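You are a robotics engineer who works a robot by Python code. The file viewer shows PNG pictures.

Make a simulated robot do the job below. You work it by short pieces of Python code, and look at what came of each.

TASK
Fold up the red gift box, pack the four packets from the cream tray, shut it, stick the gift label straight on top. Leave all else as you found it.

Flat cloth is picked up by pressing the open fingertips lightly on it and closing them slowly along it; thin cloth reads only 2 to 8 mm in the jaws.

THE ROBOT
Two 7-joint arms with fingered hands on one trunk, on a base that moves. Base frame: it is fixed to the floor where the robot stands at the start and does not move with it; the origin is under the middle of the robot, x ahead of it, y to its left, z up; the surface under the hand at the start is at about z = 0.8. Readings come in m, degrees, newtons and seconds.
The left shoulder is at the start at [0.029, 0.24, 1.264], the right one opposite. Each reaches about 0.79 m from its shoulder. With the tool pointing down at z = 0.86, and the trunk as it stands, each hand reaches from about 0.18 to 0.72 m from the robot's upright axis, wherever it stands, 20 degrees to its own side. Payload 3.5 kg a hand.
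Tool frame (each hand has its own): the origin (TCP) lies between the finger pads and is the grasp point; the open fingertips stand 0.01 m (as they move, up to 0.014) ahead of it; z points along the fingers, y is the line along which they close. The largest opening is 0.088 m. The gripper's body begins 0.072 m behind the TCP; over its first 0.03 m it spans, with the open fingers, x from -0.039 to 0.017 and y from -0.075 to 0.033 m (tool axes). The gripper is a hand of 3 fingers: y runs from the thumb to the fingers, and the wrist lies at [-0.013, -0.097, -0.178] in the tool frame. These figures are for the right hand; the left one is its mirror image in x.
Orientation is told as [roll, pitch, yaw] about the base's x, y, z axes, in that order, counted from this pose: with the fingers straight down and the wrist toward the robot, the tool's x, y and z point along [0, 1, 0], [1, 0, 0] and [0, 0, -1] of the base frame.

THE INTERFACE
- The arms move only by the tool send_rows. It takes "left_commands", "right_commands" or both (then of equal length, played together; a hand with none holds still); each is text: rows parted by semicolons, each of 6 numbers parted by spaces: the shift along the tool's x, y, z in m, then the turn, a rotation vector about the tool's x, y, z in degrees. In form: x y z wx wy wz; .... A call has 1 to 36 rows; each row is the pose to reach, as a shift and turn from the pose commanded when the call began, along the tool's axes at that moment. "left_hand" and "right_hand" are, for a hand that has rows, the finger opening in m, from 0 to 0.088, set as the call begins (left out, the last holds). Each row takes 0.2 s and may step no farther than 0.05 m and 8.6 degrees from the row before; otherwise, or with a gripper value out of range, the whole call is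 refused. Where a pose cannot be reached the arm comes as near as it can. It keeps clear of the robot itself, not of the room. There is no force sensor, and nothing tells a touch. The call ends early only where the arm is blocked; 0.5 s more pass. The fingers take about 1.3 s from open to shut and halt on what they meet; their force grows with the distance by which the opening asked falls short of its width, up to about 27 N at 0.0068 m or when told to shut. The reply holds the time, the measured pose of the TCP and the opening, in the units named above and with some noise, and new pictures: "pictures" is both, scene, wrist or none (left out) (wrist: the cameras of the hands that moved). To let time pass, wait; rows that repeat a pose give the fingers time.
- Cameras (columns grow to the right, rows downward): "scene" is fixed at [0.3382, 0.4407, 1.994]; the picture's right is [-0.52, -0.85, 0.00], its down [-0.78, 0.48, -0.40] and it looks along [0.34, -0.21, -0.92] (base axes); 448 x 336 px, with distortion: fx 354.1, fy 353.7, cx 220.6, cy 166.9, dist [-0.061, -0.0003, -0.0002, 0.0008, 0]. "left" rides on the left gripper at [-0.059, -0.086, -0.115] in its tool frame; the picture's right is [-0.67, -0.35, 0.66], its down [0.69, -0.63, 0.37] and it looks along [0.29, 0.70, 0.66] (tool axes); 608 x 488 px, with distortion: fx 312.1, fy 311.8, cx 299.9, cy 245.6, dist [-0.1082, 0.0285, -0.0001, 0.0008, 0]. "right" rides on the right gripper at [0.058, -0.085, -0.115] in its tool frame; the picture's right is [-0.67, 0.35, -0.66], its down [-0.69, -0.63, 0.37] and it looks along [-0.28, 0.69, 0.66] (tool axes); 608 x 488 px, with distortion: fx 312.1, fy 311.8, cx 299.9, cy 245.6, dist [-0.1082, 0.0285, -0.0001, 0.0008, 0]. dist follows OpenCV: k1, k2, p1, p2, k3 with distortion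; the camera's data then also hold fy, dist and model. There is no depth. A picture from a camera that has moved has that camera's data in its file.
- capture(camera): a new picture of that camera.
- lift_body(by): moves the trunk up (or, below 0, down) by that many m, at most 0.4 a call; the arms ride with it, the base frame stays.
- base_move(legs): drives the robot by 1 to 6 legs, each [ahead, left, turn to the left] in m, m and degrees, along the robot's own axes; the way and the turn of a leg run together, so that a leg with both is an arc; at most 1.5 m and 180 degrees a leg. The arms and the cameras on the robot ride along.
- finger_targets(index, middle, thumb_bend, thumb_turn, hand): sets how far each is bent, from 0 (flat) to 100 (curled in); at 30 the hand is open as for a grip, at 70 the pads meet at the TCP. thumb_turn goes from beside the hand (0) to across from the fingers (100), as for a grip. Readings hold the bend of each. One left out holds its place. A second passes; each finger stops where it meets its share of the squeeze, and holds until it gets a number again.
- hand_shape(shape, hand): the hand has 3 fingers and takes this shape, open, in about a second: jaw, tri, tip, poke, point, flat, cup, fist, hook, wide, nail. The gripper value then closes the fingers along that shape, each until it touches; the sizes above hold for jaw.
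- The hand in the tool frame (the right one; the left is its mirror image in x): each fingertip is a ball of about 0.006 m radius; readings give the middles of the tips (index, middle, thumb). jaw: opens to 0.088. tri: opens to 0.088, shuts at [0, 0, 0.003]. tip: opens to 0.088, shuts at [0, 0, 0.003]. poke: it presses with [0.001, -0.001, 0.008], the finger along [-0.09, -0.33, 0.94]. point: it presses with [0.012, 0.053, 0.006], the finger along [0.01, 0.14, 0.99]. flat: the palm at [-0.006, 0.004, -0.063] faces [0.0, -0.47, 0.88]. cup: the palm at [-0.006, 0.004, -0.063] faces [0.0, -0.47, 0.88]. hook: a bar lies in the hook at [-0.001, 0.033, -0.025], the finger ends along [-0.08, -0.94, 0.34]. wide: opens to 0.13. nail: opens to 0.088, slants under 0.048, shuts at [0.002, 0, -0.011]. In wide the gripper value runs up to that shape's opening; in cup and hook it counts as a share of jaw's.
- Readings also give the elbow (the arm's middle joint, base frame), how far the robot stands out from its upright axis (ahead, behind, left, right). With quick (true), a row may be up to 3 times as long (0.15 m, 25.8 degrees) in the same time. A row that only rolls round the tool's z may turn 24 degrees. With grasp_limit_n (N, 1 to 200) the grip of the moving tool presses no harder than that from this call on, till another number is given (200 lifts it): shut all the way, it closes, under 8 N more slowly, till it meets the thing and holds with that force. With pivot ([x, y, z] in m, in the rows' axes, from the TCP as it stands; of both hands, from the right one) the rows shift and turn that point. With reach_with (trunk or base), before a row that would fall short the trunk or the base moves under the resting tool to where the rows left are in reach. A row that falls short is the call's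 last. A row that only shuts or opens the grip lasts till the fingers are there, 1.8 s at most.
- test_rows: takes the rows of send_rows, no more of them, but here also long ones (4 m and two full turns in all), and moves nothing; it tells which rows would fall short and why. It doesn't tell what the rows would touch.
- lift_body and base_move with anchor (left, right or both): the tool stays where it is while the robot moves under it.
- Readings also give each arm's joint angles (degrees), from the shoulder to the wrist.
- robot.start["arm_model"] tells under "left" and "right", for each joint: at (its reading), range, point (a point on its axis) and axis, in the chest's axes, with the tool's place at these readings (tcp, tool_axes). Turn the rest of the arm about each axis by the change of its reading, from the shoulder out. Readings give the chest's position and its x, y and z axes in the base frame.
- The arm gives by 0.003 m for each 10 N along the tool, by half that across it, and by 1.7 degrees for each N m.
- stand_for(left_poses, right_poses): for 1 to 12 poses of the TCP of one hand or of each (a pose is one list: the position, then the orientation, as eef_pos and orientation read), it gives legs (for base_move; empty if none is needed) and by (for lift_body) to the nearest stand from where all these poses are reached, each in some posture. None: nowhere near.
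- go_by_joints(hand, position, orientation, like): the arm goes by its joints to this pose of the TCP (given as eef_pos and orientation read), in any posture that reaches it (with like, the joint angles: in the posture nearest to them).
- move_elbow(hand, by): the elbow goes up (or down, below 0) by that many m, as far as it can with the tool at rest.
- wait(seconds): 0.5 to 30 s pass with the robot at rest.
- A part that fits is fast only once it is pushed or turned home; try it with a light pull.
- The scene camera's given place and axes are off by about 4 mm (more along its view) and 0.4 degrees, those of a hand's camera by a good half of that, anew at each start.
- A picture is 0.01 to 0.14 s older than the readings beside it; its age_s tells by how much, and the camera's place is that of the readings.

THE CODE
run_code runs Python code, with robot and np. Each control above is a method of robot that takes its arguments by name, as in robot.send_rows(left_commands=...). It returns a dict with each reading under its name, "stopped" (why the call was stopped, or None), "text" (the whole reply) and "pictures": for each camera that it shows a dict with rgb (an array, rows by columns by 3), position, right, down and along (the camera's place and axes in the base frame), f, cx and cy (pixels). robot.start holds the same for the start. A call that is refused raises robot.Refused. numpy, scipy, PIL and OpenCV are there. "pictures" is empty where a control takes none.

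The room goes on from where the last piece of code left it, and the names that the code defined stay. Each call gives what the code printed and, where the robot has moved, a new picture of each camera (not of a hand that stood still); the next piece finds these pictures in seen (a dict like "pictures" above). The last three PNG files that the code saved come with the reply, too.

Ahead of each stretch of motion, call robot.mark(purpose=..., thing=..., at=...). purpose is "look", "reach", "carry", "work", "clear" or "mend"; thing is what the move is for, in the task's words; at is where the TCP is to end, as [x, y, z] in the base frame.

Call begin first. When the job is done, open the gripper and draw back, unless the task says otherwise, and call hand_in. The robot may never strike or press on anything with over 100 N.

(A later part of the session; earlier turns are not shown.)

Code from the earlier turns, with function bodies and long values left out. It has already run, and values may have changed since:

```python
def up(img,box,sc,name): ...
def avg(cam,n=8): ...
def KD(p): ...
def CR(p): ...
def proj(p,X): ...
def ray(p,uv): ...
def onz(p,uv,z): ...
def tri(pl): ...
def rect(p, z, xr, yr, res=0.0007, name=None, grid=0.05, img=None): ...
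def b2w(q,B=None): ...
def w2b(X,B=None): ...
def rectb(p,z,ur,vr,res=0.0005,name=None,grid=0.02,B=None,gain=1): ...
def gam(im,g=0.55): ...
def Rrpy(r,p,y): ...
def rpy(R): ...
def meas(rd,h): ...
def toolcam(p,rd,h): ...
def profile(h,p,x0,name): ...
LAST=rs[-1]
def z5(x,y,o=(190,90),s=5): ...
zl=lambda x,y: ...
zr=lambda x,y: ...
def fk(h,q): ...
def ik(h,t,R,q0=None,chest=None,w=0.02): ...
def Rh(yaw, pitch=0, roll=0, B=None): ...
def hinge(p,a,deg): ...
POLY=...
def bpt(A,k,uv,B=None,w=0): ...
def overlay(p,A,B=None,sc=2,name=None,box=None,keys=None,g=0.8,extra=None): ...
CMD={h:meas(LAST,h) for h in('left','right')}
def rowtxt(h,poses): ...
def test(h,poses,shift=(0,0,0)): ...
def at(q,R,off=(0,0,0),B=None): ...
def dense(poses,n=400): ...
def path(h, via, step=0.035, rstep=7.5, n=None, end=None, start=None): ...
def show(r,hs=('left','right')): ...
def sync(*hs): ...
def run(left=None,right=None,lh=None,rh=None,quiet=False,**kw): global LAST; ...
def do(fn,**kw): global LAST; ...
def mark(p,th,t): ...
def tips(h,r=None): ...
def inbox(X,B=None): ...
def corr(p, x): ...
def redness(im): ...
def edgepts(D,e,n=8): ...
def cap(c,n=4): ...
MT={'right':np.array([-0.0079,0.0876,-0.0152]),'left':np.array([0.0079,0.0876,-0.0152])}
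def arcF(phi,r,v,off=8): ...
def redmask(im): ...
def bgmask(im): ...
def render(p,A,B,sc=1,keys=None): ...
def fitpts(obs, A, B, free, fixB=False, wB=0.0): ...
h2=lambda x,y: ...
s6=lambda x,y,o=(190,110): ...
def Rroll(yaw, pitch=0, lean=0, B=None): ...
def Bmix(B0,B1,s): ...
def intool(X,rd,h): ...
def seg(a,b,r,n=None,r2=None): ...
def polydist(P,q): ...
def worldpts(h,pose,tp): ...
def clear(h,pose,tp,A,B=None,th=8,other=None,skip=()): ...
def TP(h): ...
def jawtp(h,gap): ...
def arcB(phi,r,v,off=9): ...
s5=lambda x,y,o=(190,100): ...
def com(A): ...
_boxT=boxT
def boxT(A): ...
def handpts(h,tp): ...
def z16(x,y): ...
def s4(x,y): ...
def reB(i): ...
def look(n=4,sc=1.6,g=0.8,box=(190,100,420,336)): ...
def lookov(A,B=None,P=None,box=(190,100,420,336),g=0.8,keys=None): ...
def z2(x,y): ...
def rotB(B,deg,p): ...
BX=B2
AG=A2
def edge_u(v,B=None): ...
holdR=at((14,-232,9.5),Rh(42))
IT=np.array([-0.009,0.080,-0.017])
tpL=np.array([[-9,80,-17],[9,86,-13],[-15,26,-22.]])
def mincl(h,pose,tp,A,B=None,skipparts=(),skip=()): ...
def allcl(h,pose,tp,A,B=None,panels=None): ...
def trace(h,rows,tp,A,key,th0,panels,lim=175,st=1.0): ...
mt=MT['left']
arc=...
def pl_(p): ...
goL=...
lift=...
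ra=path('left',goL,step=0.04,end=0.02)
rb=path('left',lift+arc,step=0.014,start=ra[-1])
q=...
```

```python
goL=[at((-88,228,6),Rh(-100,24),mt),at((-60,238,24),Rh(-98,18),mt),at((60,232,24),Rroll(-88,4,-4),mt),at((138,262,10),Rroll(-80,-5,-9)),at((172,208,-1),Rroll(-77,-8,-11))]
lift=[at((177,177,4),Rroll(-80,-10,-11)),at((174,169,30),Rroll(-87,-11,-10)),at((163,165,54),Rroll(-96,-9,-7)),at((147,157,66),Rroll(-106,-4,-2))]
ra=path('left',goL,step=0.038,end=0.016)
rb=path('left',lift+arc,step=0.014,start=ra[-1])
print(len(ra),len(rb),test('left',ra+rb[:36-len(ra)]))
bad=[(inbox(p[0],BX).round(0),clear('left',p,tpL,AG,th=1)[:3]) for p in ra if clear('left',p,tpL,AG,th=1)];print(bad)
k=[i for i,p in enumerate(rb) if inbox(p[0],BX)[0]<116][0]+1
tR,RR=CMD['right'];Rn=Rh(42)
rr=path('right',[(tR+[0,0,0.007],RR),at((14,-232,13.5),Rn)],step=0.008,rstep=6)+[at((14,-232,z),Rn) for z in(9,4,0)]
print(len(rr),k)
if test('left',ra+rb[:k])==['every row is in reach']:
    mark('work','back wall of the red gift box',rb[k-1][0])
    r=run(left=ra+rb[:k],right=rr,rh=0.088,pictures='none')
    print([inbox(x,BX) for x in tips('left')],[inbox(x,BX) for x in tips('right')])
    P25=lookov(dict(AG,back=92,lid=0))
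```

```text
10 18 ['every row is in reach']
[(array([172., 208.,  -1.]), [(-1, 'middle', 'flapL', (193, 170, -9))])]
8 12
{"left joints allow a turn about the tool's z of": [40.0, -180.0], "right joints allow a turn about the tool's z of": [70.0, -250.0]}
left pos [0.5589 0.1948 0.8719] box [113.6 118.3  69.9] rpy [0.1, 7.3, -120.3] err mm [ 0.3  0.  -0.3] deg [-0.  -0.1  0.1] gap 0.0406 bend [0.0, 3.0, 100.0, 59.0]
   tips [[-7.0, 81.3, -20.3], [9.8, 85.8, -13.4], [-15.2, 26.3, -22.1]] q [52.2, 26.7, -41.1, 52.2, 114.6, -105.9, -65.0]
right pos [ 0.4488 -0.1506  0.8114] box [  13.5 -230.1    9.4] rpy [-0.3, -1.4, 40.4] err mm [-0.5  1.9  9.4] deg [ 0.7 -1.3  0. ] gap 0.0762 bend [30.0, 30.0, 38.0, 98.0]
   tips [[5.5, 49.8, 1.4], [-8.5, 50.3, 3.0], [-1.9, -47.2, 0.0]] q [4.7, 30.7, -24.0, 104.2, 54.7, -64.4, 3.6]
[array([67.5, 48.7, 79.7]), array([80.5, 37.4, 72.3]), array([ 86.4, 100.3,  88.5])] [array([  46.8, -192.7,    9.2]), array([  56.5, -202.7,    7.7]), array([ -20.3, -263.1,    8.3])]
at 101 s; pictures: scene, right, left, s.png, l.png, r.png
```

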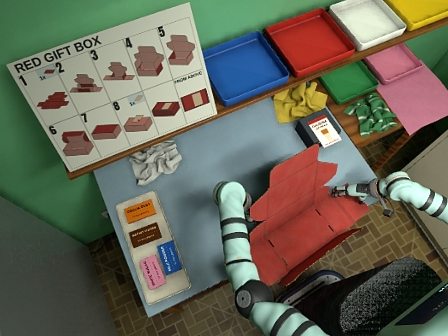

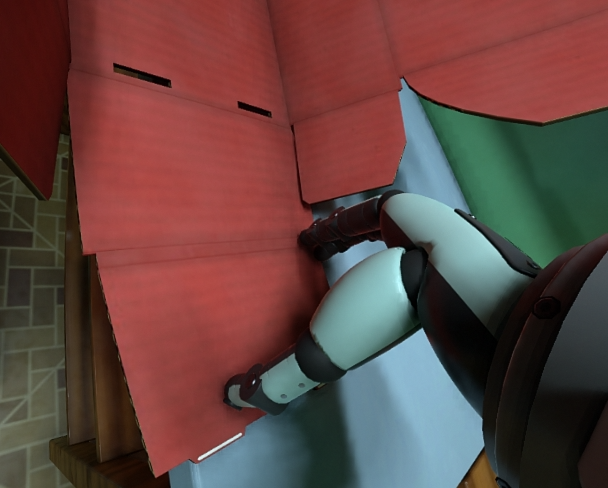

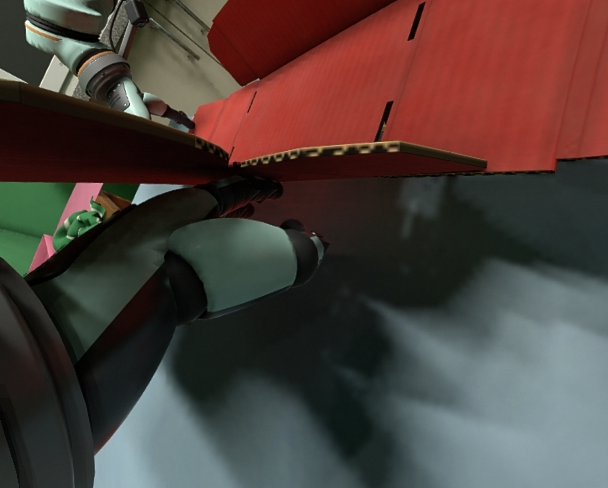

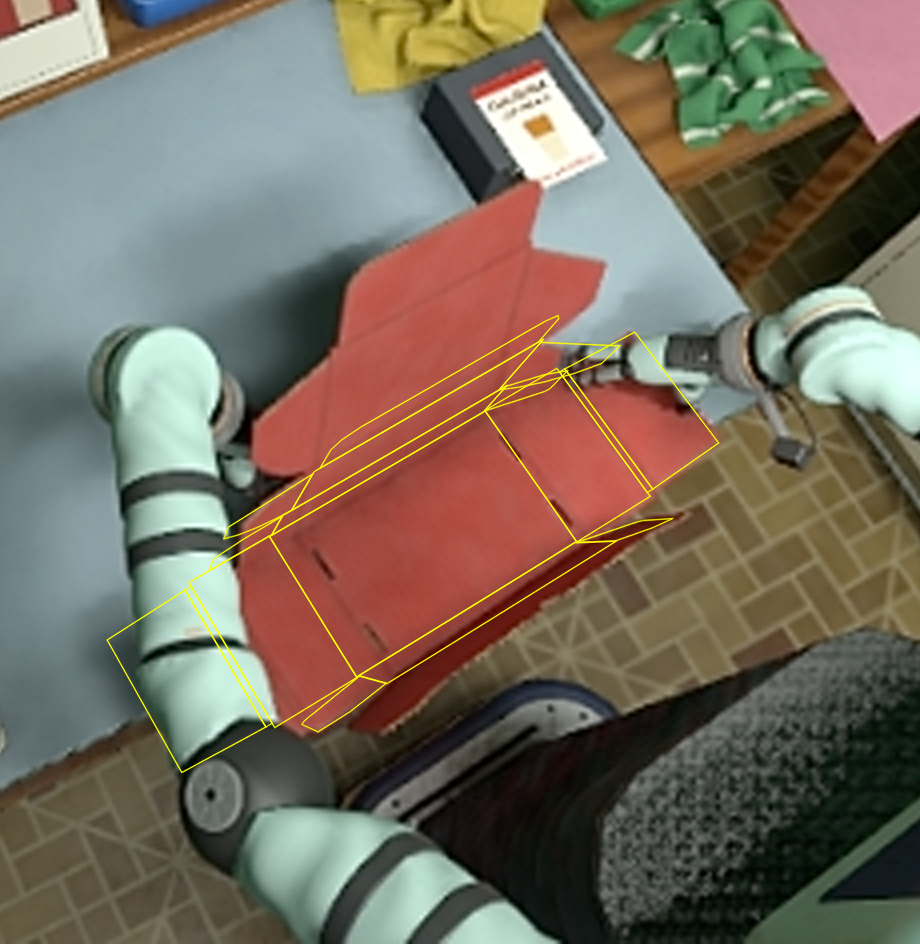

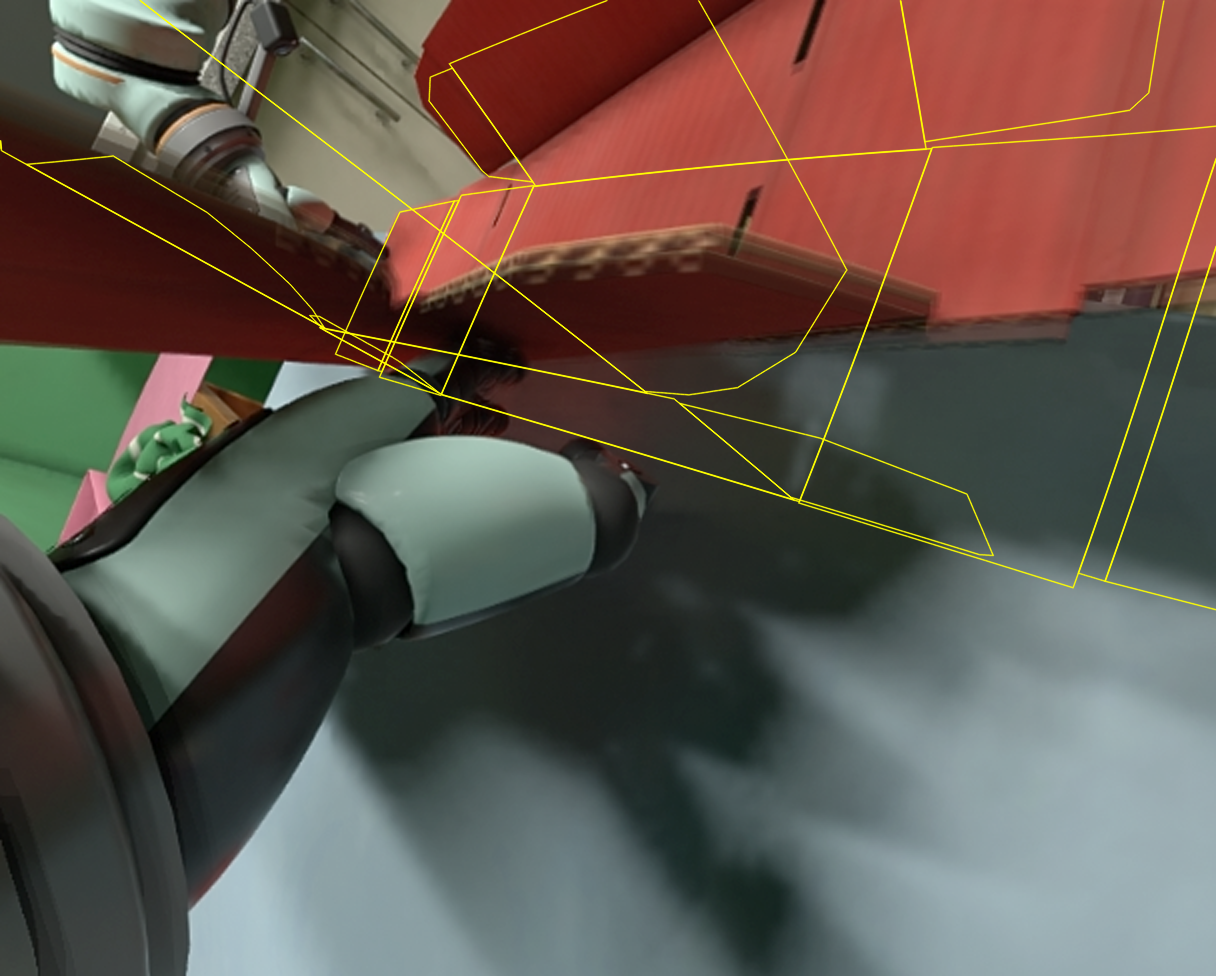

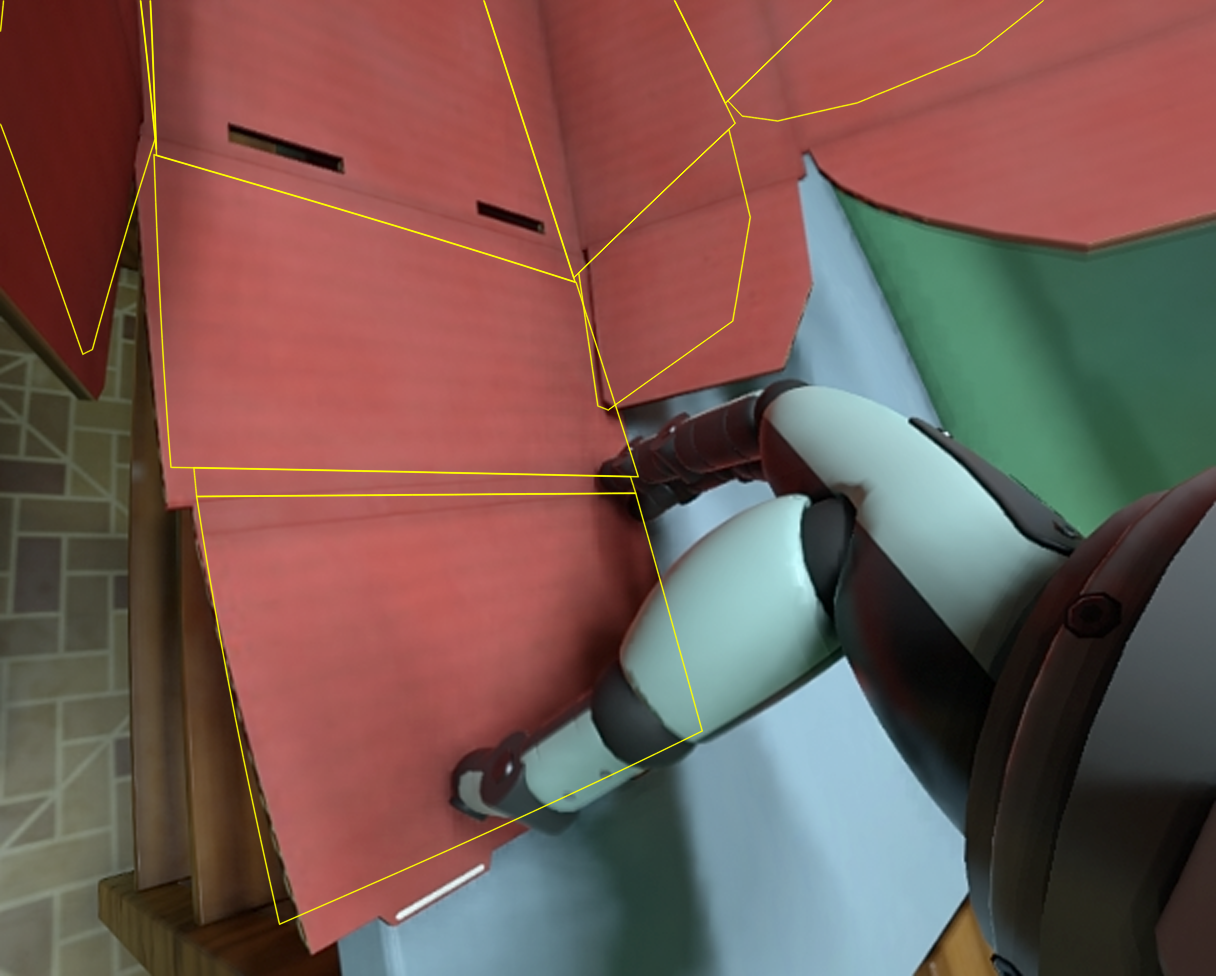

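```python
P26=look(sc=2)
print(P26['left'].keys())
```

```text
dict_keys(['position', 'right', 'down', 'along', 'f', 'cx', 'cy', 'fy', 'dist', 'model', 'age_s', 'rgb'])
at 104 s; pictures: s.png, l.png, r.png
```

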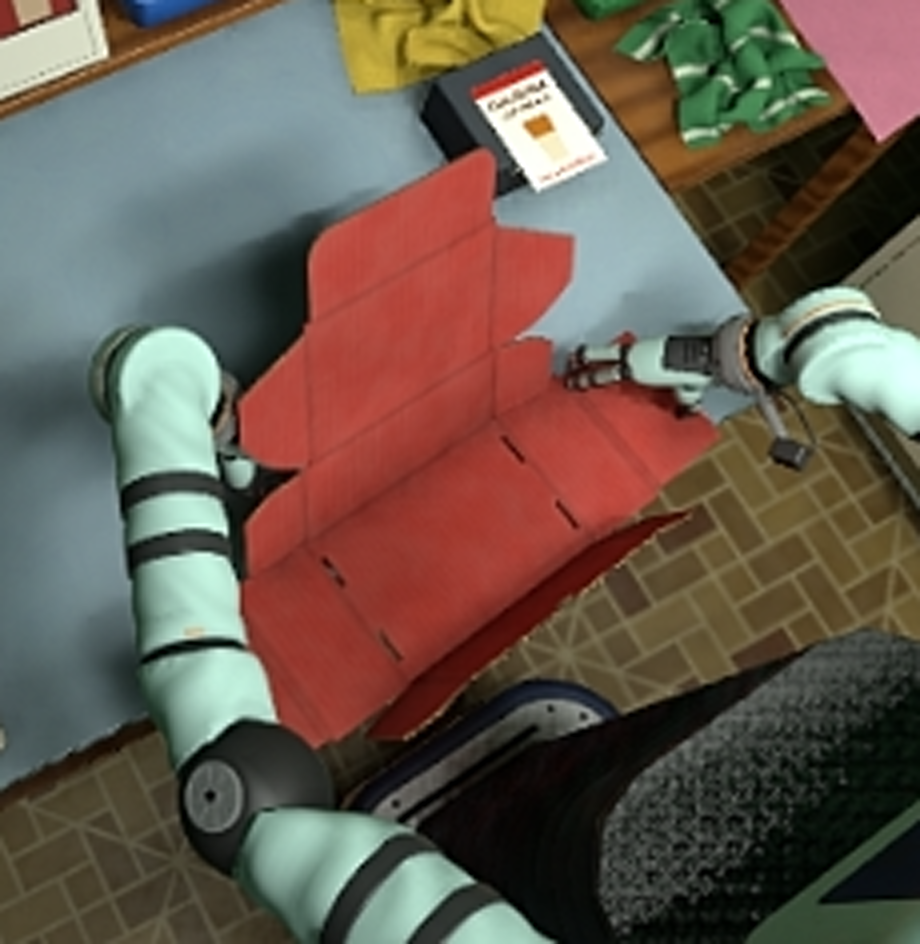

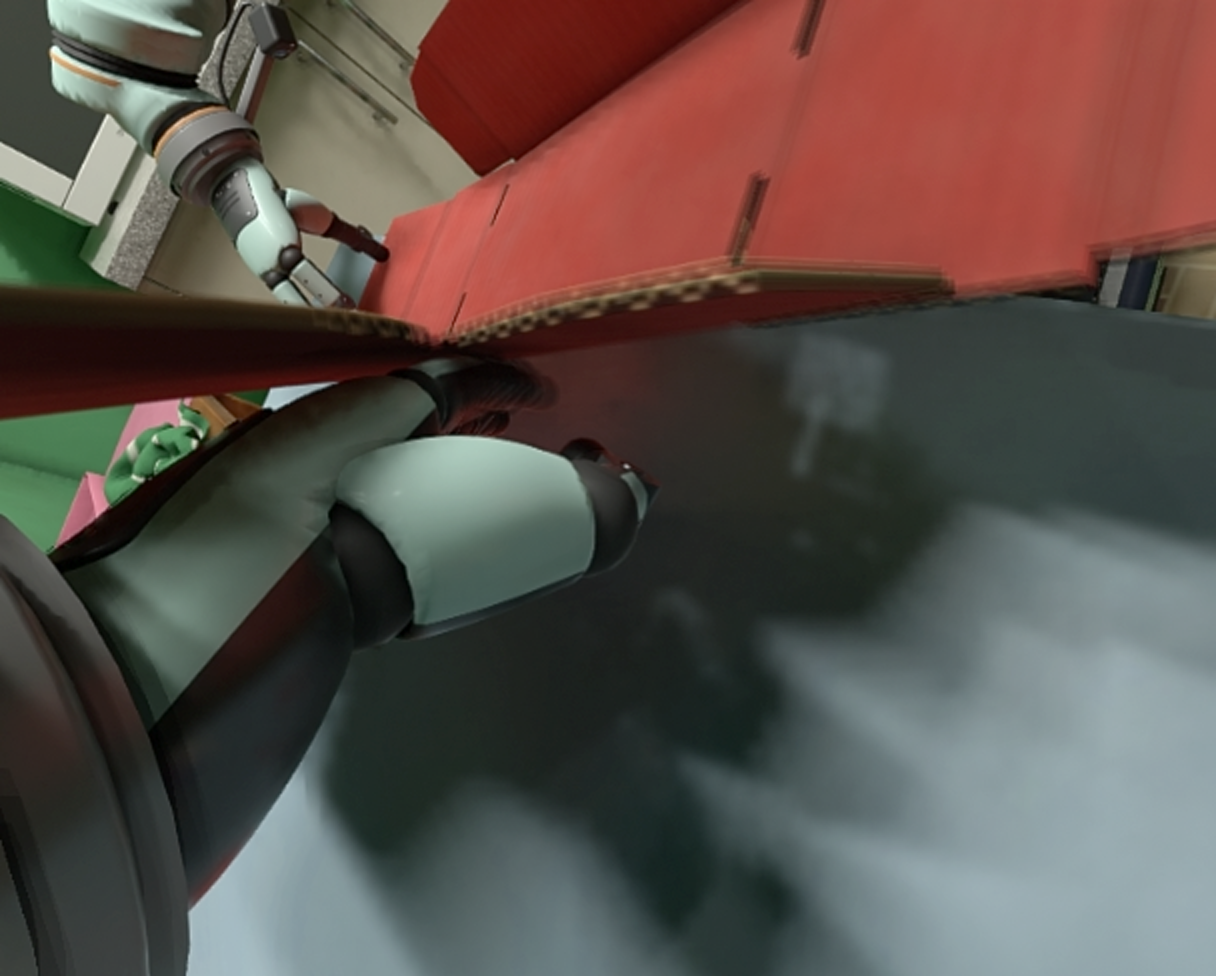

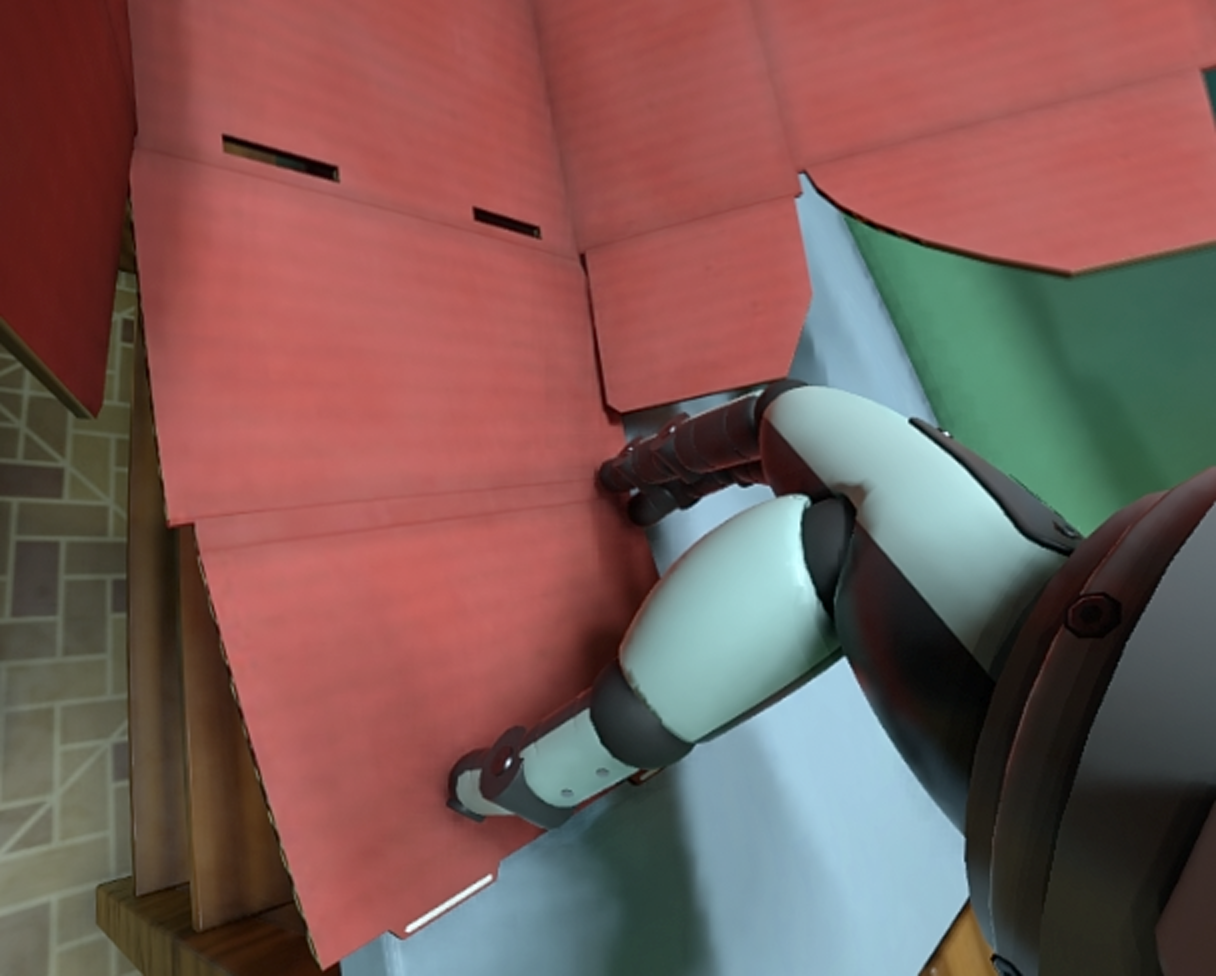

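```python
P27=look(n=2,sc=2)
r=robot.capture(camera='scene');print(r['text'][:1500])
```

```text
taken
at 108 s; pictures: s.png, l.png, r.png
```

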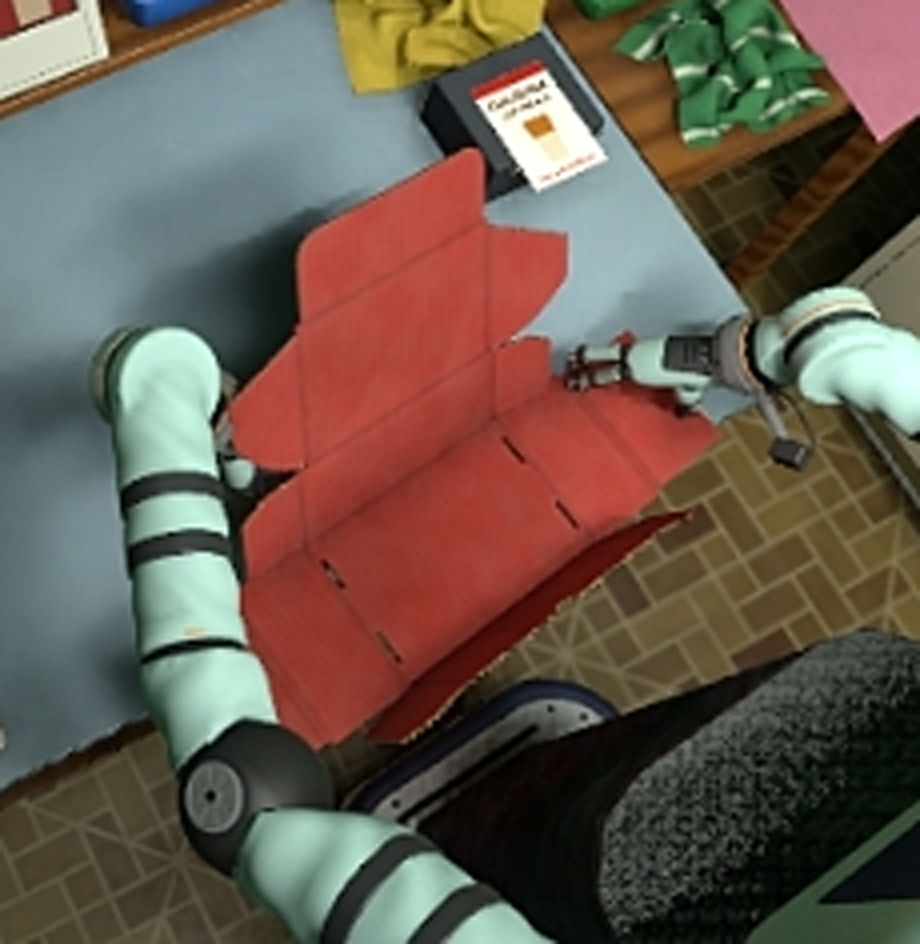

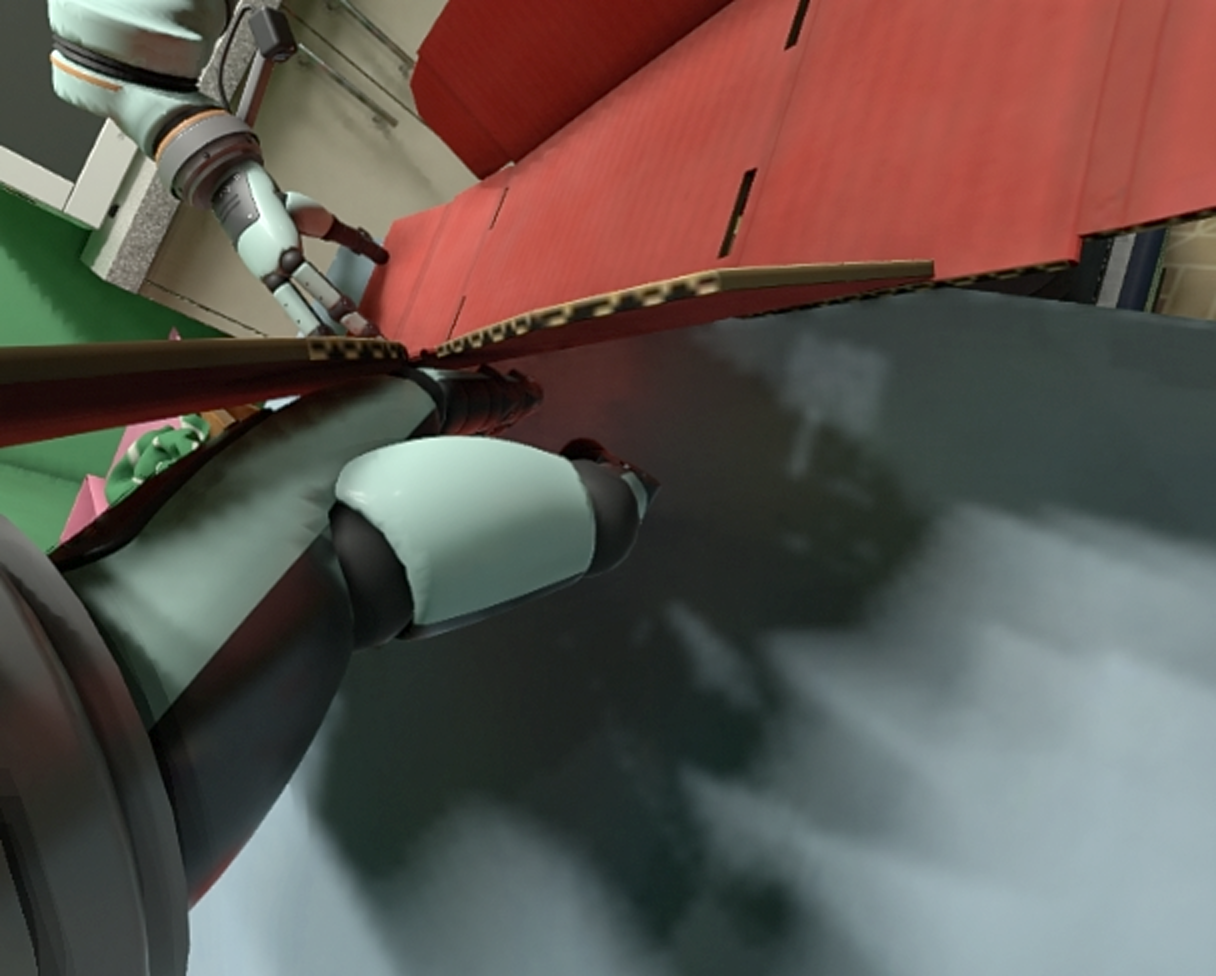

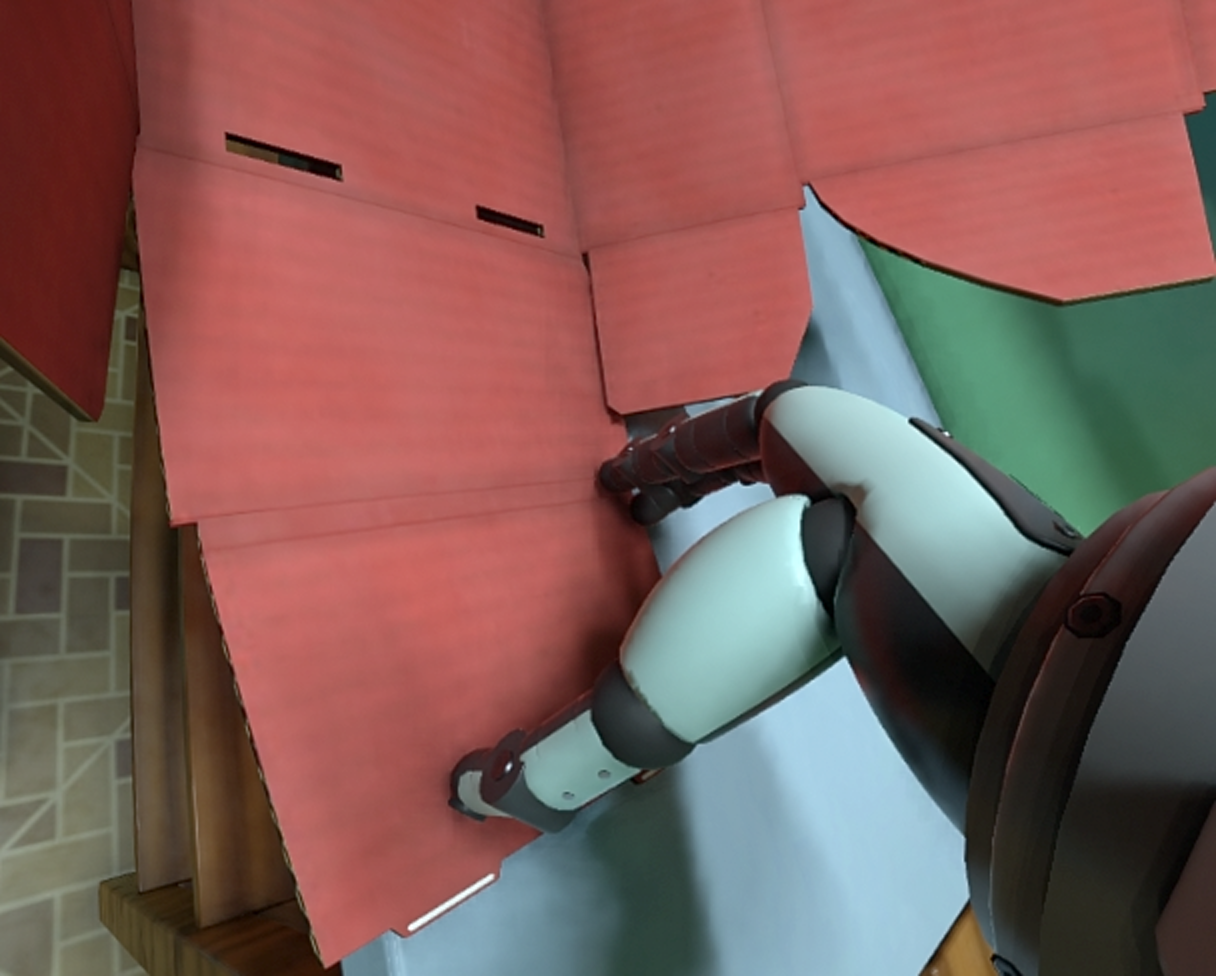

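```python
def boxT(A):
    T=_boxT(A)
    if A.get('root'):
        H=np.linalg.inv(T[A['root']]);T={k:H@v for k,v in T.items()}
    if A.get('rock'):
        H=hinge([67.5,0,-2],[0,1,0],A['rock']);T={k:H@v for k,v in T.items()}
    if A.get('roll'):
        H=hinge([0,0,0],[1,0,0],A['roll']);T={k:H@v for k,v in T.items()}
    if A.get('dz'):
        H=np.eye(4);H[2,3]=A['dz']/1000;T={k:H@v for k,v in T.items()}
    return T
ps=P27['scene'];pr=P27['right'];pl=P27['left']
obs=[(pr,z2(324,967),'inR',(-60.5,-275)),(pr,z2(172,526),'outR',(-68,-192)),(pr,z2(494,876),'inR',(-22,-278)),
(pr,z2(225,142),'base',(-49,-107)),(pr,z2(342,173),'base',(-21.5,-107)),(pr,z2(477,212),'base',(21.5,-107)),(pr,z2(543,230),'base',(49,-107)),
(pl,z2(790,46),'base',(-21.5,107)),(pl,z2(750,170),'base',(21.5,107)),(pl,z2(724,256),'base',(49,107)),(pl,z2(1080,262),'outL',(68,192)),
(pl,z2(505,188),'base',(-49,-107)),(pl,z2(492,228),'base',(-21.5,-107)),
(ps,s4(323,561),'base',(49,107)),(ps,s4(401,662),'base',(-49,107)),
(pr,z2(808,185),'lid',(146,-102)),(ps,s4(486,224),'lid',(274,-102)),(ps,s4(298,330),'lid',(274,102)),(ps,s4(304,468),'lid',(146,102))]
A0=dict(AG,back=65,root='inR',outR=0,inR=0,rock=0.01,dz=0.01)
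A3,B3=fitpts(obs,A0,BX,['back','lid','outL','outR','inR','rock','dz'])
lookov(A3,B3,P27)
print('corners',[inbox(x,B3) for x in bpt(A3,'base',POLY['base'],B3)])
```

```text
c [0.4216 0.077 ] yaw 3.97 {'back': 56.6, 'lid': 3.0, 'outL': -2.5, 'outR': 4.0, 'inR': 10.1, 'rock': -0.4, 'dz': -1.6} res [1.  0.9 1.9 1.4 1.9 1.8 1.4 1.5 0.5 0.7 1.2 1.9 3.8 0.6 1.1 4.3 3.2 2.2 2.6]
corners [array([ -67.6, -113.8,   12.5]), array([  67.4, -113.8,   13.5]), array([ 67. , 104.4,  68.4]), array([-68. , 104.4,  67.4])]
at 108 s; pictures: s.png, l.png, r.png
```

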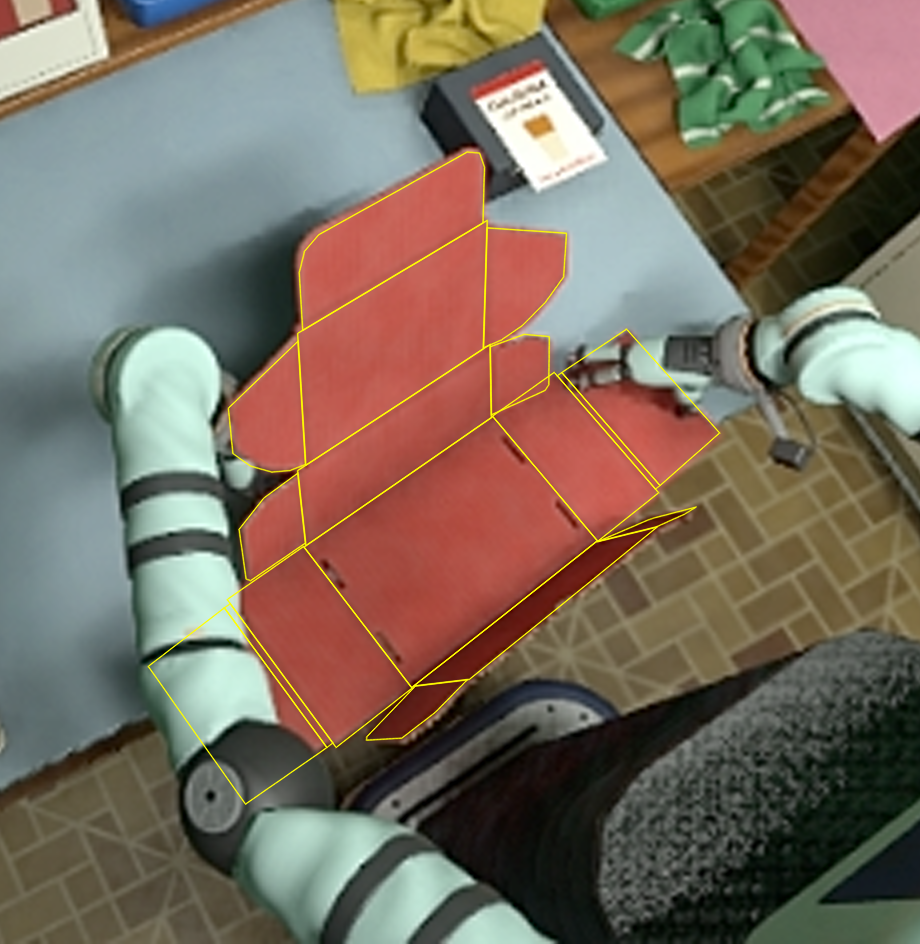

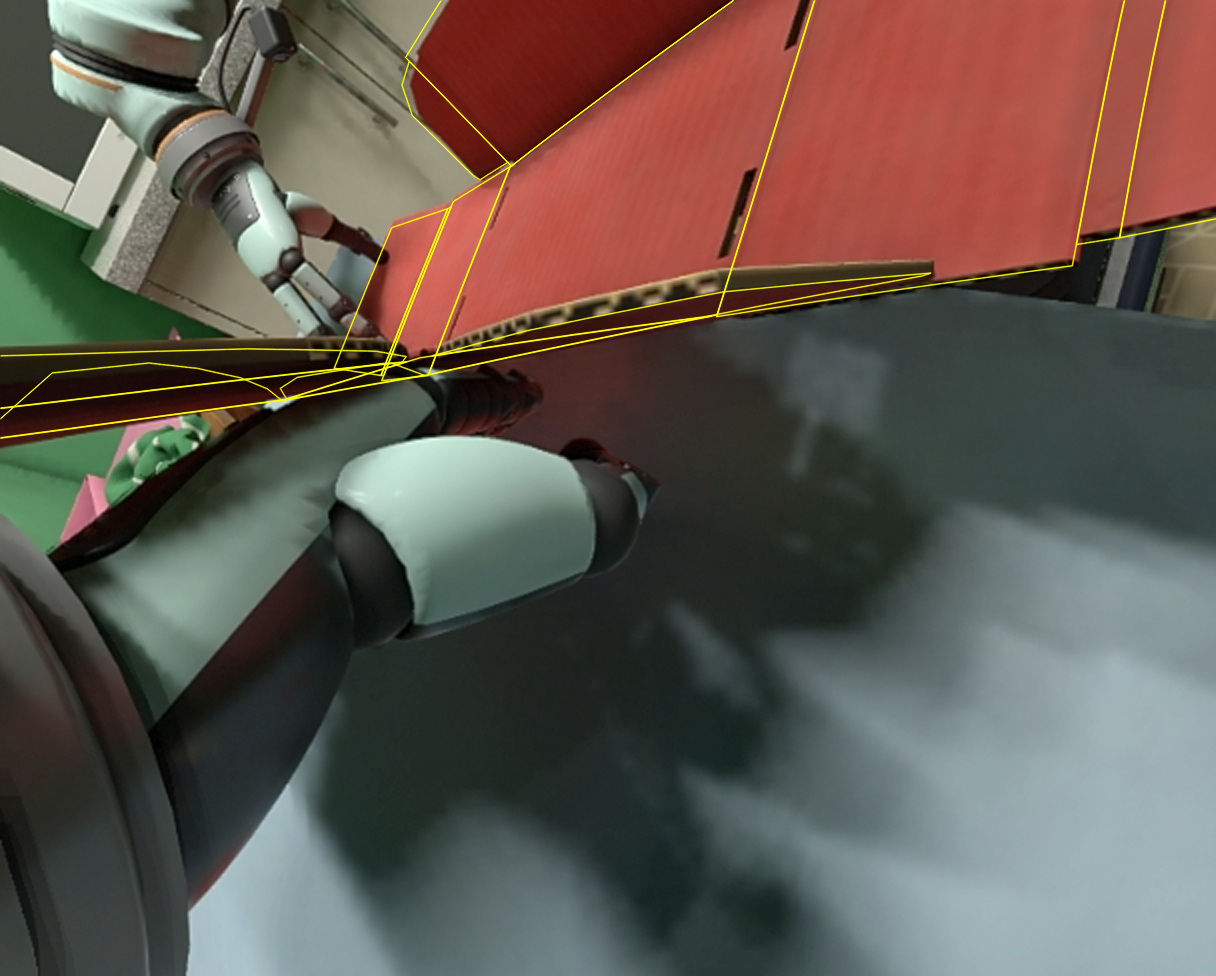

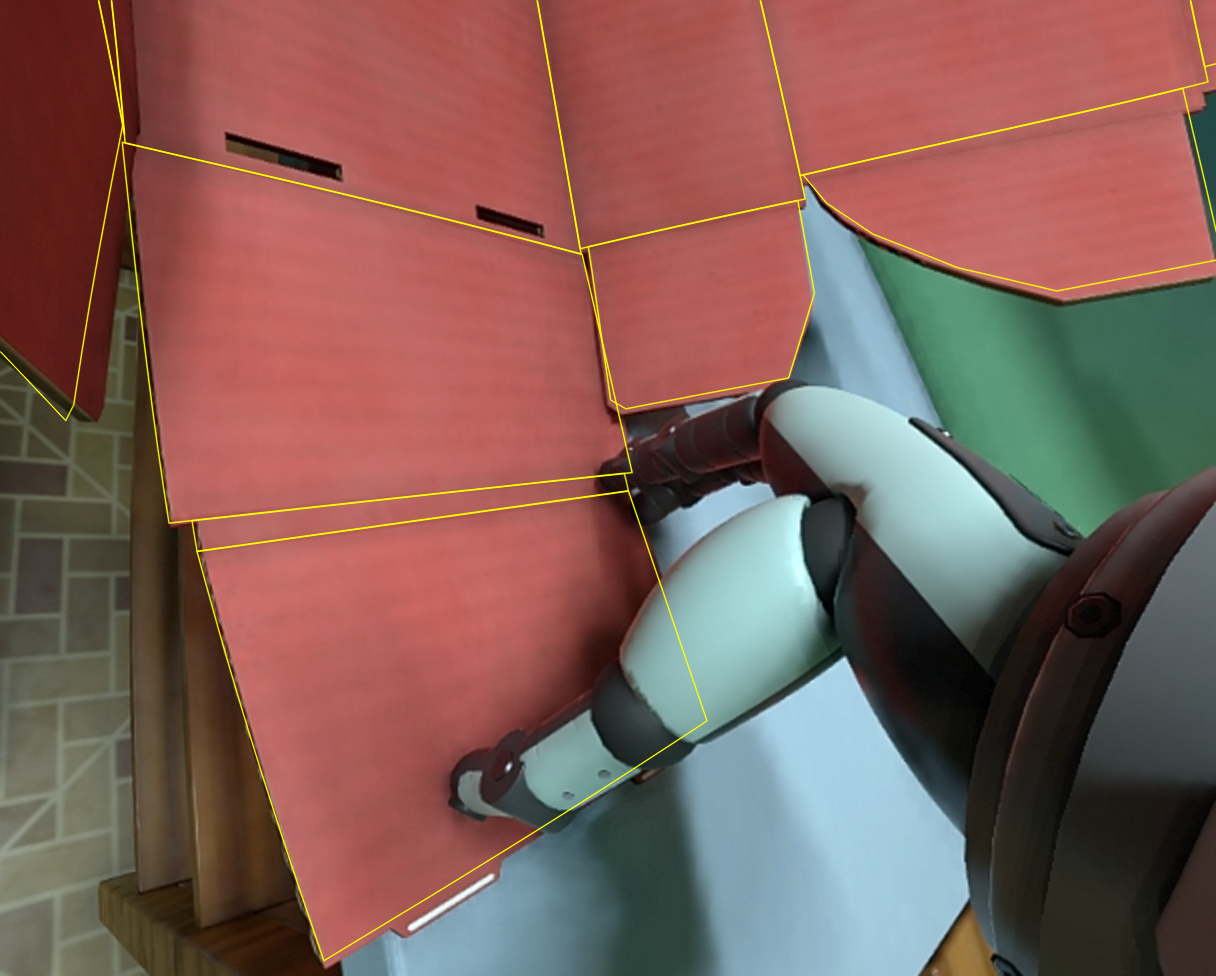

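```python
BX=B3;AG=dict(AG,back=57,lid=0,outL=0,root=None,outR=0,inR=0,rock=0,dz=0)
print([(v,round(edge_u(v))) for v in(-275,-230,-112,0,112,192,275)])
print('tip now',inbox(CMD['left'][0]+CMD['left'][1]@IT,BX),[inbox(x,BX) for x in tips('right')])
q=np.array(LAST['left_joint angles'])
PN=['back','lid','tuck','ebL','flapL','outL']
for th,r_,v in((45,110,88),(52,135,90),(61,160,90),(68,138,86),(76,112,80),(86,90,72)):
    res=[]
    for yaw in(-90,-100,-110,-120):
        for pitch in(-35,-22,-10):
            for lean in(0,15):
                p=at(arcB(th,r_,v,9),Rroll(yaw,pitch,lean),IT)
                c=allcl('left',p,tpL,dict(AG,back=th,lid=0),panels=PN)
                oth=min(c[k][0] for k in('thumb','palm','wrist','cam'));fi=min(c['index'],c['middle'])
                if oth>=-3 and fi[0]>=-4:
                    qq,rs,_=ik('left',p[0],p[1],q)
                    res.append((round(rs),yaw,pitch,lean,oth,fi[0],fi[1],fi[2][:2]))
    print(th,r_,sorted(res)[:6])
```

```text
[(-275, -50), (-230, -42), (-112, -23), (0, -5), (112, 14), (192, 27), (275, 40)]
tip now [91.4 45.8 77. ] [array([  48.2, -195. ,    9.2]), array([  56.9, -205.9,    7.7]), array([ -25.5, -258.5,    8.3])]
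45 110 [(43, -100, -35, 0, 1.1, 0.1, 'flapL', (184, 123)), (53, -100, -35, 15, 5.1, 0.8, 'lid', (177, 88)), (60, -120, -22, 0, 5.4, 0.8, 'lid', (177, 88)), (62, -110, -22, 15, 6.3, 0.8, 'lid', (177, 88)), (64, -110, -35, 0, 10.4, 0.8, 'lid', (177, 88)), (67, -120, -10, 15, 6.1, 0.8, 'lid', (177, 88))]
52 135 [(32, -100, -22, 15, -1.5, -0.7, 'flapL', (215, 123)), (34, -120, -10, 0, -0.8, -0.9, 'flapL', (225, 116)), (35, -110, -22, 0, 1.1, 0.3, 'flapL', (218, 121)), (35, -100, -35, 0, 2.5, 0.7, 'lid', (202, 90)), (42, -110, -10, 15, 2.2, 0.7, 'lid', (202, 90)), (45, -100, -35, 15, 6.1, 0.7, 'lid', (202, 90))]
61 160 [(0, -100, -22, 0, -0.8, -2.9, 'flapL', (251, 152)), (3, -110, -10, 0, 6.4, -1.5, 'flapL', (248, 118)), (18, -100, -22, 15, -0.7, 0.6, 'lid', (226, 90)), (20, -100, -35, 0, 4.6, 0.6, 'lid', (226, 90)), (22, -120, -10, 0, 18.2, 0.6, 'lid', (226, 90)), (22, -110, -22, 0, 11.0, 0.6, 'lid', (226, 90))]
68 138 [(0, -110, -10, 0, 2.7, 0.4, 'lid', (204, 86)), (0, -100, -22, 0, -1.3, -0.7, 'flapL', (218, 119)), (5, -100, -22, 15, -2.7, 0.4, 'lid', (204, 86)), (8, -120, -10, 0, 13.2, 0.4, 'lid', (204, 86)), (8, -110, -22, 0, 10.8, 0.4, 'lid', (204, 86)), (8, -100, -35, 0, 6.1, 0.4, 'lid', (204, 86))]
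76 112 [(0, -120, -10, 0, 19.7, 0.3, 'lid', (178, 80)), (0, -110, -22, 0, 11.9, 0.3, 'lid', (178, 80)), (0, -110, -10, 0, 7.6, 0.3, 'lid', (178, 80)), (0, -100, -35, 0, 2.2, 0.3, 'lid', (178, 80)), (0, -100, -22, 0, 2.6, 0.3, 'lid', (178, 80)), (0, -100, -22, 15, -0.6, 0.3, 'lid', (178, 80))]
86 90 [(0, -120, -10, 0, 20.4, 0.1, 'lid', (156, 72)), (0, -110, -22, 0, 7.3, 0.1, 'lid', (156, 72)), (0, -110, -10, 0, 9.4, 0.1, 'lid', (156, 72)), (0, -110, -10, 15, 6.8, 0.1, 'lid', (156, 72)), (0, -100, -10, 0, -0.3, 0.1, 'lid', (156, 72)), (0, -100, -10, 15, -0.2, 0.1, 'lid', (156, 72))]
at 108 s; pictures: none, as the robot has not moved
```

```python
upv=[at((122,50,92),Rh(-118,-2),IT),at((144,57,122),Rh(-111,-8),IT),at((149,66,154),Rh(-109,-10),IT)]
dn=[at((126,72,130),Rh(-112,-9),IT),at((102,68,104),Rh(-116,-4),IT),at((79,58,87),Rh(-119,3),IT)]+[at(arcB(f,r_,v,9),Rh(y,p),IT) for f,r_,v,y,p in((101,79,45,-120,8),(116,76,28,-120,10),(131,74,18,-118,12),(150,72,14,-115,14))]
ru=path('left',upv,step=0.014);rd=path('left',dn,step=0.015,start=ru[-1])
print(len(ru),len(rd),test('left',ru+rd))
for hh in((10,4),(5,2),(0,0)):
    print('hoist',hh)
    for p in ru[1::2]+ru[-1:]:
        _=trace('left',[p],tpL,dict(AG,root='inR',inR=hh[0],outR=hh[1]),'back',36,['back','lid','tuck','ebL','flapL'],st=1.5)
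print('down');_=trace('left',rd,tpL,AG,'back',50,['back','lid','tuck','ebL','flapL'])
```

```text
6 12 ['every row is in reach']
hoist (10, 4)
[170. 117.  74.] 46 palm (1.0, 'flapL', (181, 135, -14)) {'index': 2.6, 'wrist': 2.1}
[180. 127.  97.] 48 palm (0.4, 'flapL', (204, 154, -14)) {'index': 1.9}
[182. 135. 123.] 54 index (2.4, 'flapL', (204, 128, -13)) {'palm': 3.0}
[182. 135. 123.] 54 index (2.4, 'flapL', (204, 128, -13)) {'palm': 3.0}
hoist (5, 2)
[170. 117.  74.] 57 palm (1.1, 'flapL', (207, 124, -15)) {'index': 2.1, 'wrist': 6.7}
[180. 127.  97.] 36 thumb (7.8, 'flapL', (187, 138, 16)) {}
[182. 135. 123.] 36 thumb (27.1, 'flapL', (203, 150, 36)) {}
[182. 135. 123.] 36 thumb (27.1, 'flapL', (203, 150, 36)) {}
hoist (0, 0)
[170. 117.  74.] 36 thumb (24.9, 'flapL', (186, 118, 33)) {}
[180. 127.  97.] 36 thumb (38.0, 'flapL', (209, 126, 47)) {}
[182. 135. 123.] 36 thumb (58.3, 'flapL', (226, 134, 67)) {}
[182. 135. 123.] 36 thumb (58.3, 'flapL', (226, 134, 67)) {}
down
[173. 138. 112.] 50 middle (17.9, 'lid', (230, 57, 24)) {}
[164. 139. 102.] 50 thumb (18.1, 'flapL', (209, 140, 27)) {}
[154. 138.  91.] 50 thumb (18.2, 'flapL', (194, 139, 27)) {}
[144. 135.  81.] 50 thumb (20.1, 'flapL', (179, 135, 29)) {}
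[132. 128.  76.] 50 middle (25.5, 'lid', (155, 48, 32)) {}
[120. 120.  74.] 50 wrist (30.0, 'flapL', (264, 150, 34)) {}
[110. 111.  72.] 50 middle (35.7, 'back', (128, 31, 42)) {}
[ 99. 101.  70.] 50 middle (41.2, 'back', (118, 21, 48)) {}
[88. 92. 67.] 50 middle (46.7, 'back', (107, 13, 53)) {}
[76. 87. 62.] 50 middle (50.1, 'back', (95, 6, 57)) {}
[63. 85. 55.] 50 middle (51.6, 'back', (82, 3, 58)) {}
[52. 84. 46.] 50 middle (50.8, 'back', (68, 2, 57)) {}
at 110 s; pictures: scene, left
```

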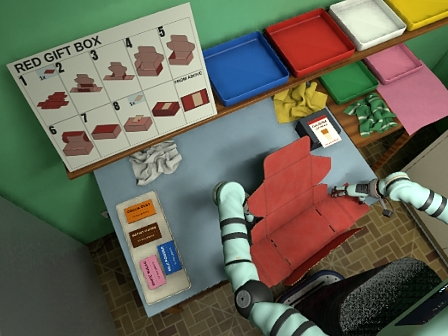

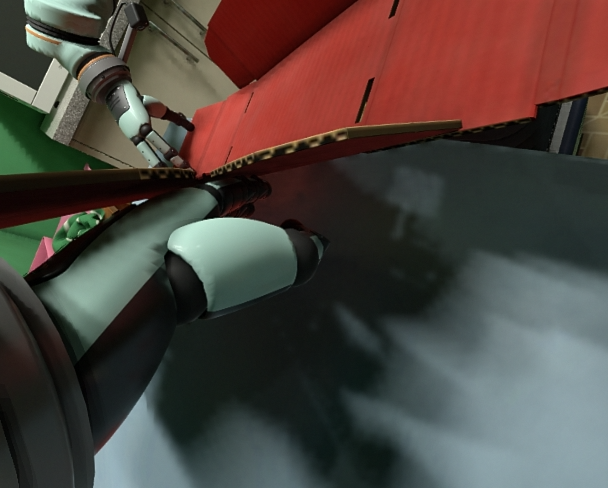

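```python
def trace2(h,rows,tp,A,key,hi,panels,lo=0,B=None):
    out=[]
    for p in rows:
        th=hi
        while th>lo:
            c=allcl(h,p,tp,dict(A,**{key:th}),B,panels=panels);k=min(c,key=lambda k:c[k][0])
            if c[k][0]<=0.5: break
            th-=max(0.5,min(8,c[k][0]/6))
        out.append(th);print(inbox(p[0],B or BX).round(0),round(th),k,c[k],{kk:c[kk][0] for kk in c if kk!=k and c[kk][0]<8})
    return out
PB=['back','lid','tuck','ebL','flapL']
for hh in((10,4),(5,2),(0,0)):
    print('hoist',hh)
    _=trace2('left',[CMD['left']]+ru[1::2],tpL,dict(AG,root='inR',inR=hh[0],outR=hh[1]),'back',120,PB)
print('down');_=trace2('left',rd,tpL,AG,'back',170,PB)
```

```text
hoist (10, 4)
[145. 108.  70.] 63 wrist (-0.4, 'flapL', (233, 167, -8)) {'index': 2.6, 'palm': 4.5}
[170. 117.  74.] 46 palm (-0.3, 'flapL', (181, 135, -13)) {'index': 1.4, 'wrist': 0.6}
[180. 127.  97.] 48 palm (0.0, 'flapL', (204, 154, -14)) {'index': 1.6}
[182. 135. 123.] 53 index (0.2, 'flapL', (204, 128, -11)) {'palm': 0.5}
hoist (5, 2)
[145. 108.  70.] 74 index (0.4, 'back', (122, 53, -9)) {}
[170. 117.  74.] 56 palm (-0.3, 'flapL', (207, 124, -13)) {'index': 0.9, 'wrist': 5.3}
[180. 127.  97.] 57 palm (-0.6, 'flapL', (233, 141, -13)) {'index': 0.8}
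[182. 135. 123.] 60 index (-0.1, 'flapL', (233, 113, -10)) {'thumb': 7.7, 'palm': 0.8}
hoist (0, 0)
[145. 108.  70.] 79 index (-0.1, 'lid', (148, 46, -9)) {}
[170. 117.  74.] 63 index (-0.6, 'lid', (204, 76, -10)) {'thumb': 6.9, 'palm': -0.6}
[180. 127.  97.] 63 palm (0.2, 'flapL', (264, 123, -13)) {'index': 0.7, 'thumb': 4.7}
[182. 135. 123.] 65 index (-1.1, 'lid', (263, 94, -9)) {'thumb': 4.3}
down
[173. 138. 112.] 67 index (0.5, 'lid', (227, 70, -10)) {'thumb': 4.7}
[164. 139. 102.] 69 index (-0.3, 'lid', (211, 72, -9)) {'thumb': 6.4, 'palm': 4.6}
[154. 138.  91.] 72 index (0.4, 'lid', (194, 71, -9)) {}
[144. 135.  81.] 77 index (0.1, 'lid', (176, 68, -9)) {}
[132. 128.  76.] 84 index (-0.2, 'lid', (161, 62, -9)) {}
[120. 120.  74.] 93 index (-0.0, 'lid', (151, 54, -9)) {}
[110. 111.  72.] 102 index (0.5, 'back', (145, 45, -9)) {}
[ 99. 101.  70.] 110 index (0.0, 'back', (143, 35, -9)) {}
[88. 92. 67.] 119 index (0.1, 'back', (142, 26, -9)) {}
[76. 87. 62.] 129 index (0.1, 'back', (141, 19, -9)) {'middle': 7.4}
[63. 85. 55.] 140 index (0.0, 'back', (140, 16, -9)) {'middle': 5.0}
[52. 84. 46.] 151 index (0.1, 'back', (139, 14, -9)) {'middle': 2.4}
at 110 s; pictures: none, as the robot has not moved
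```

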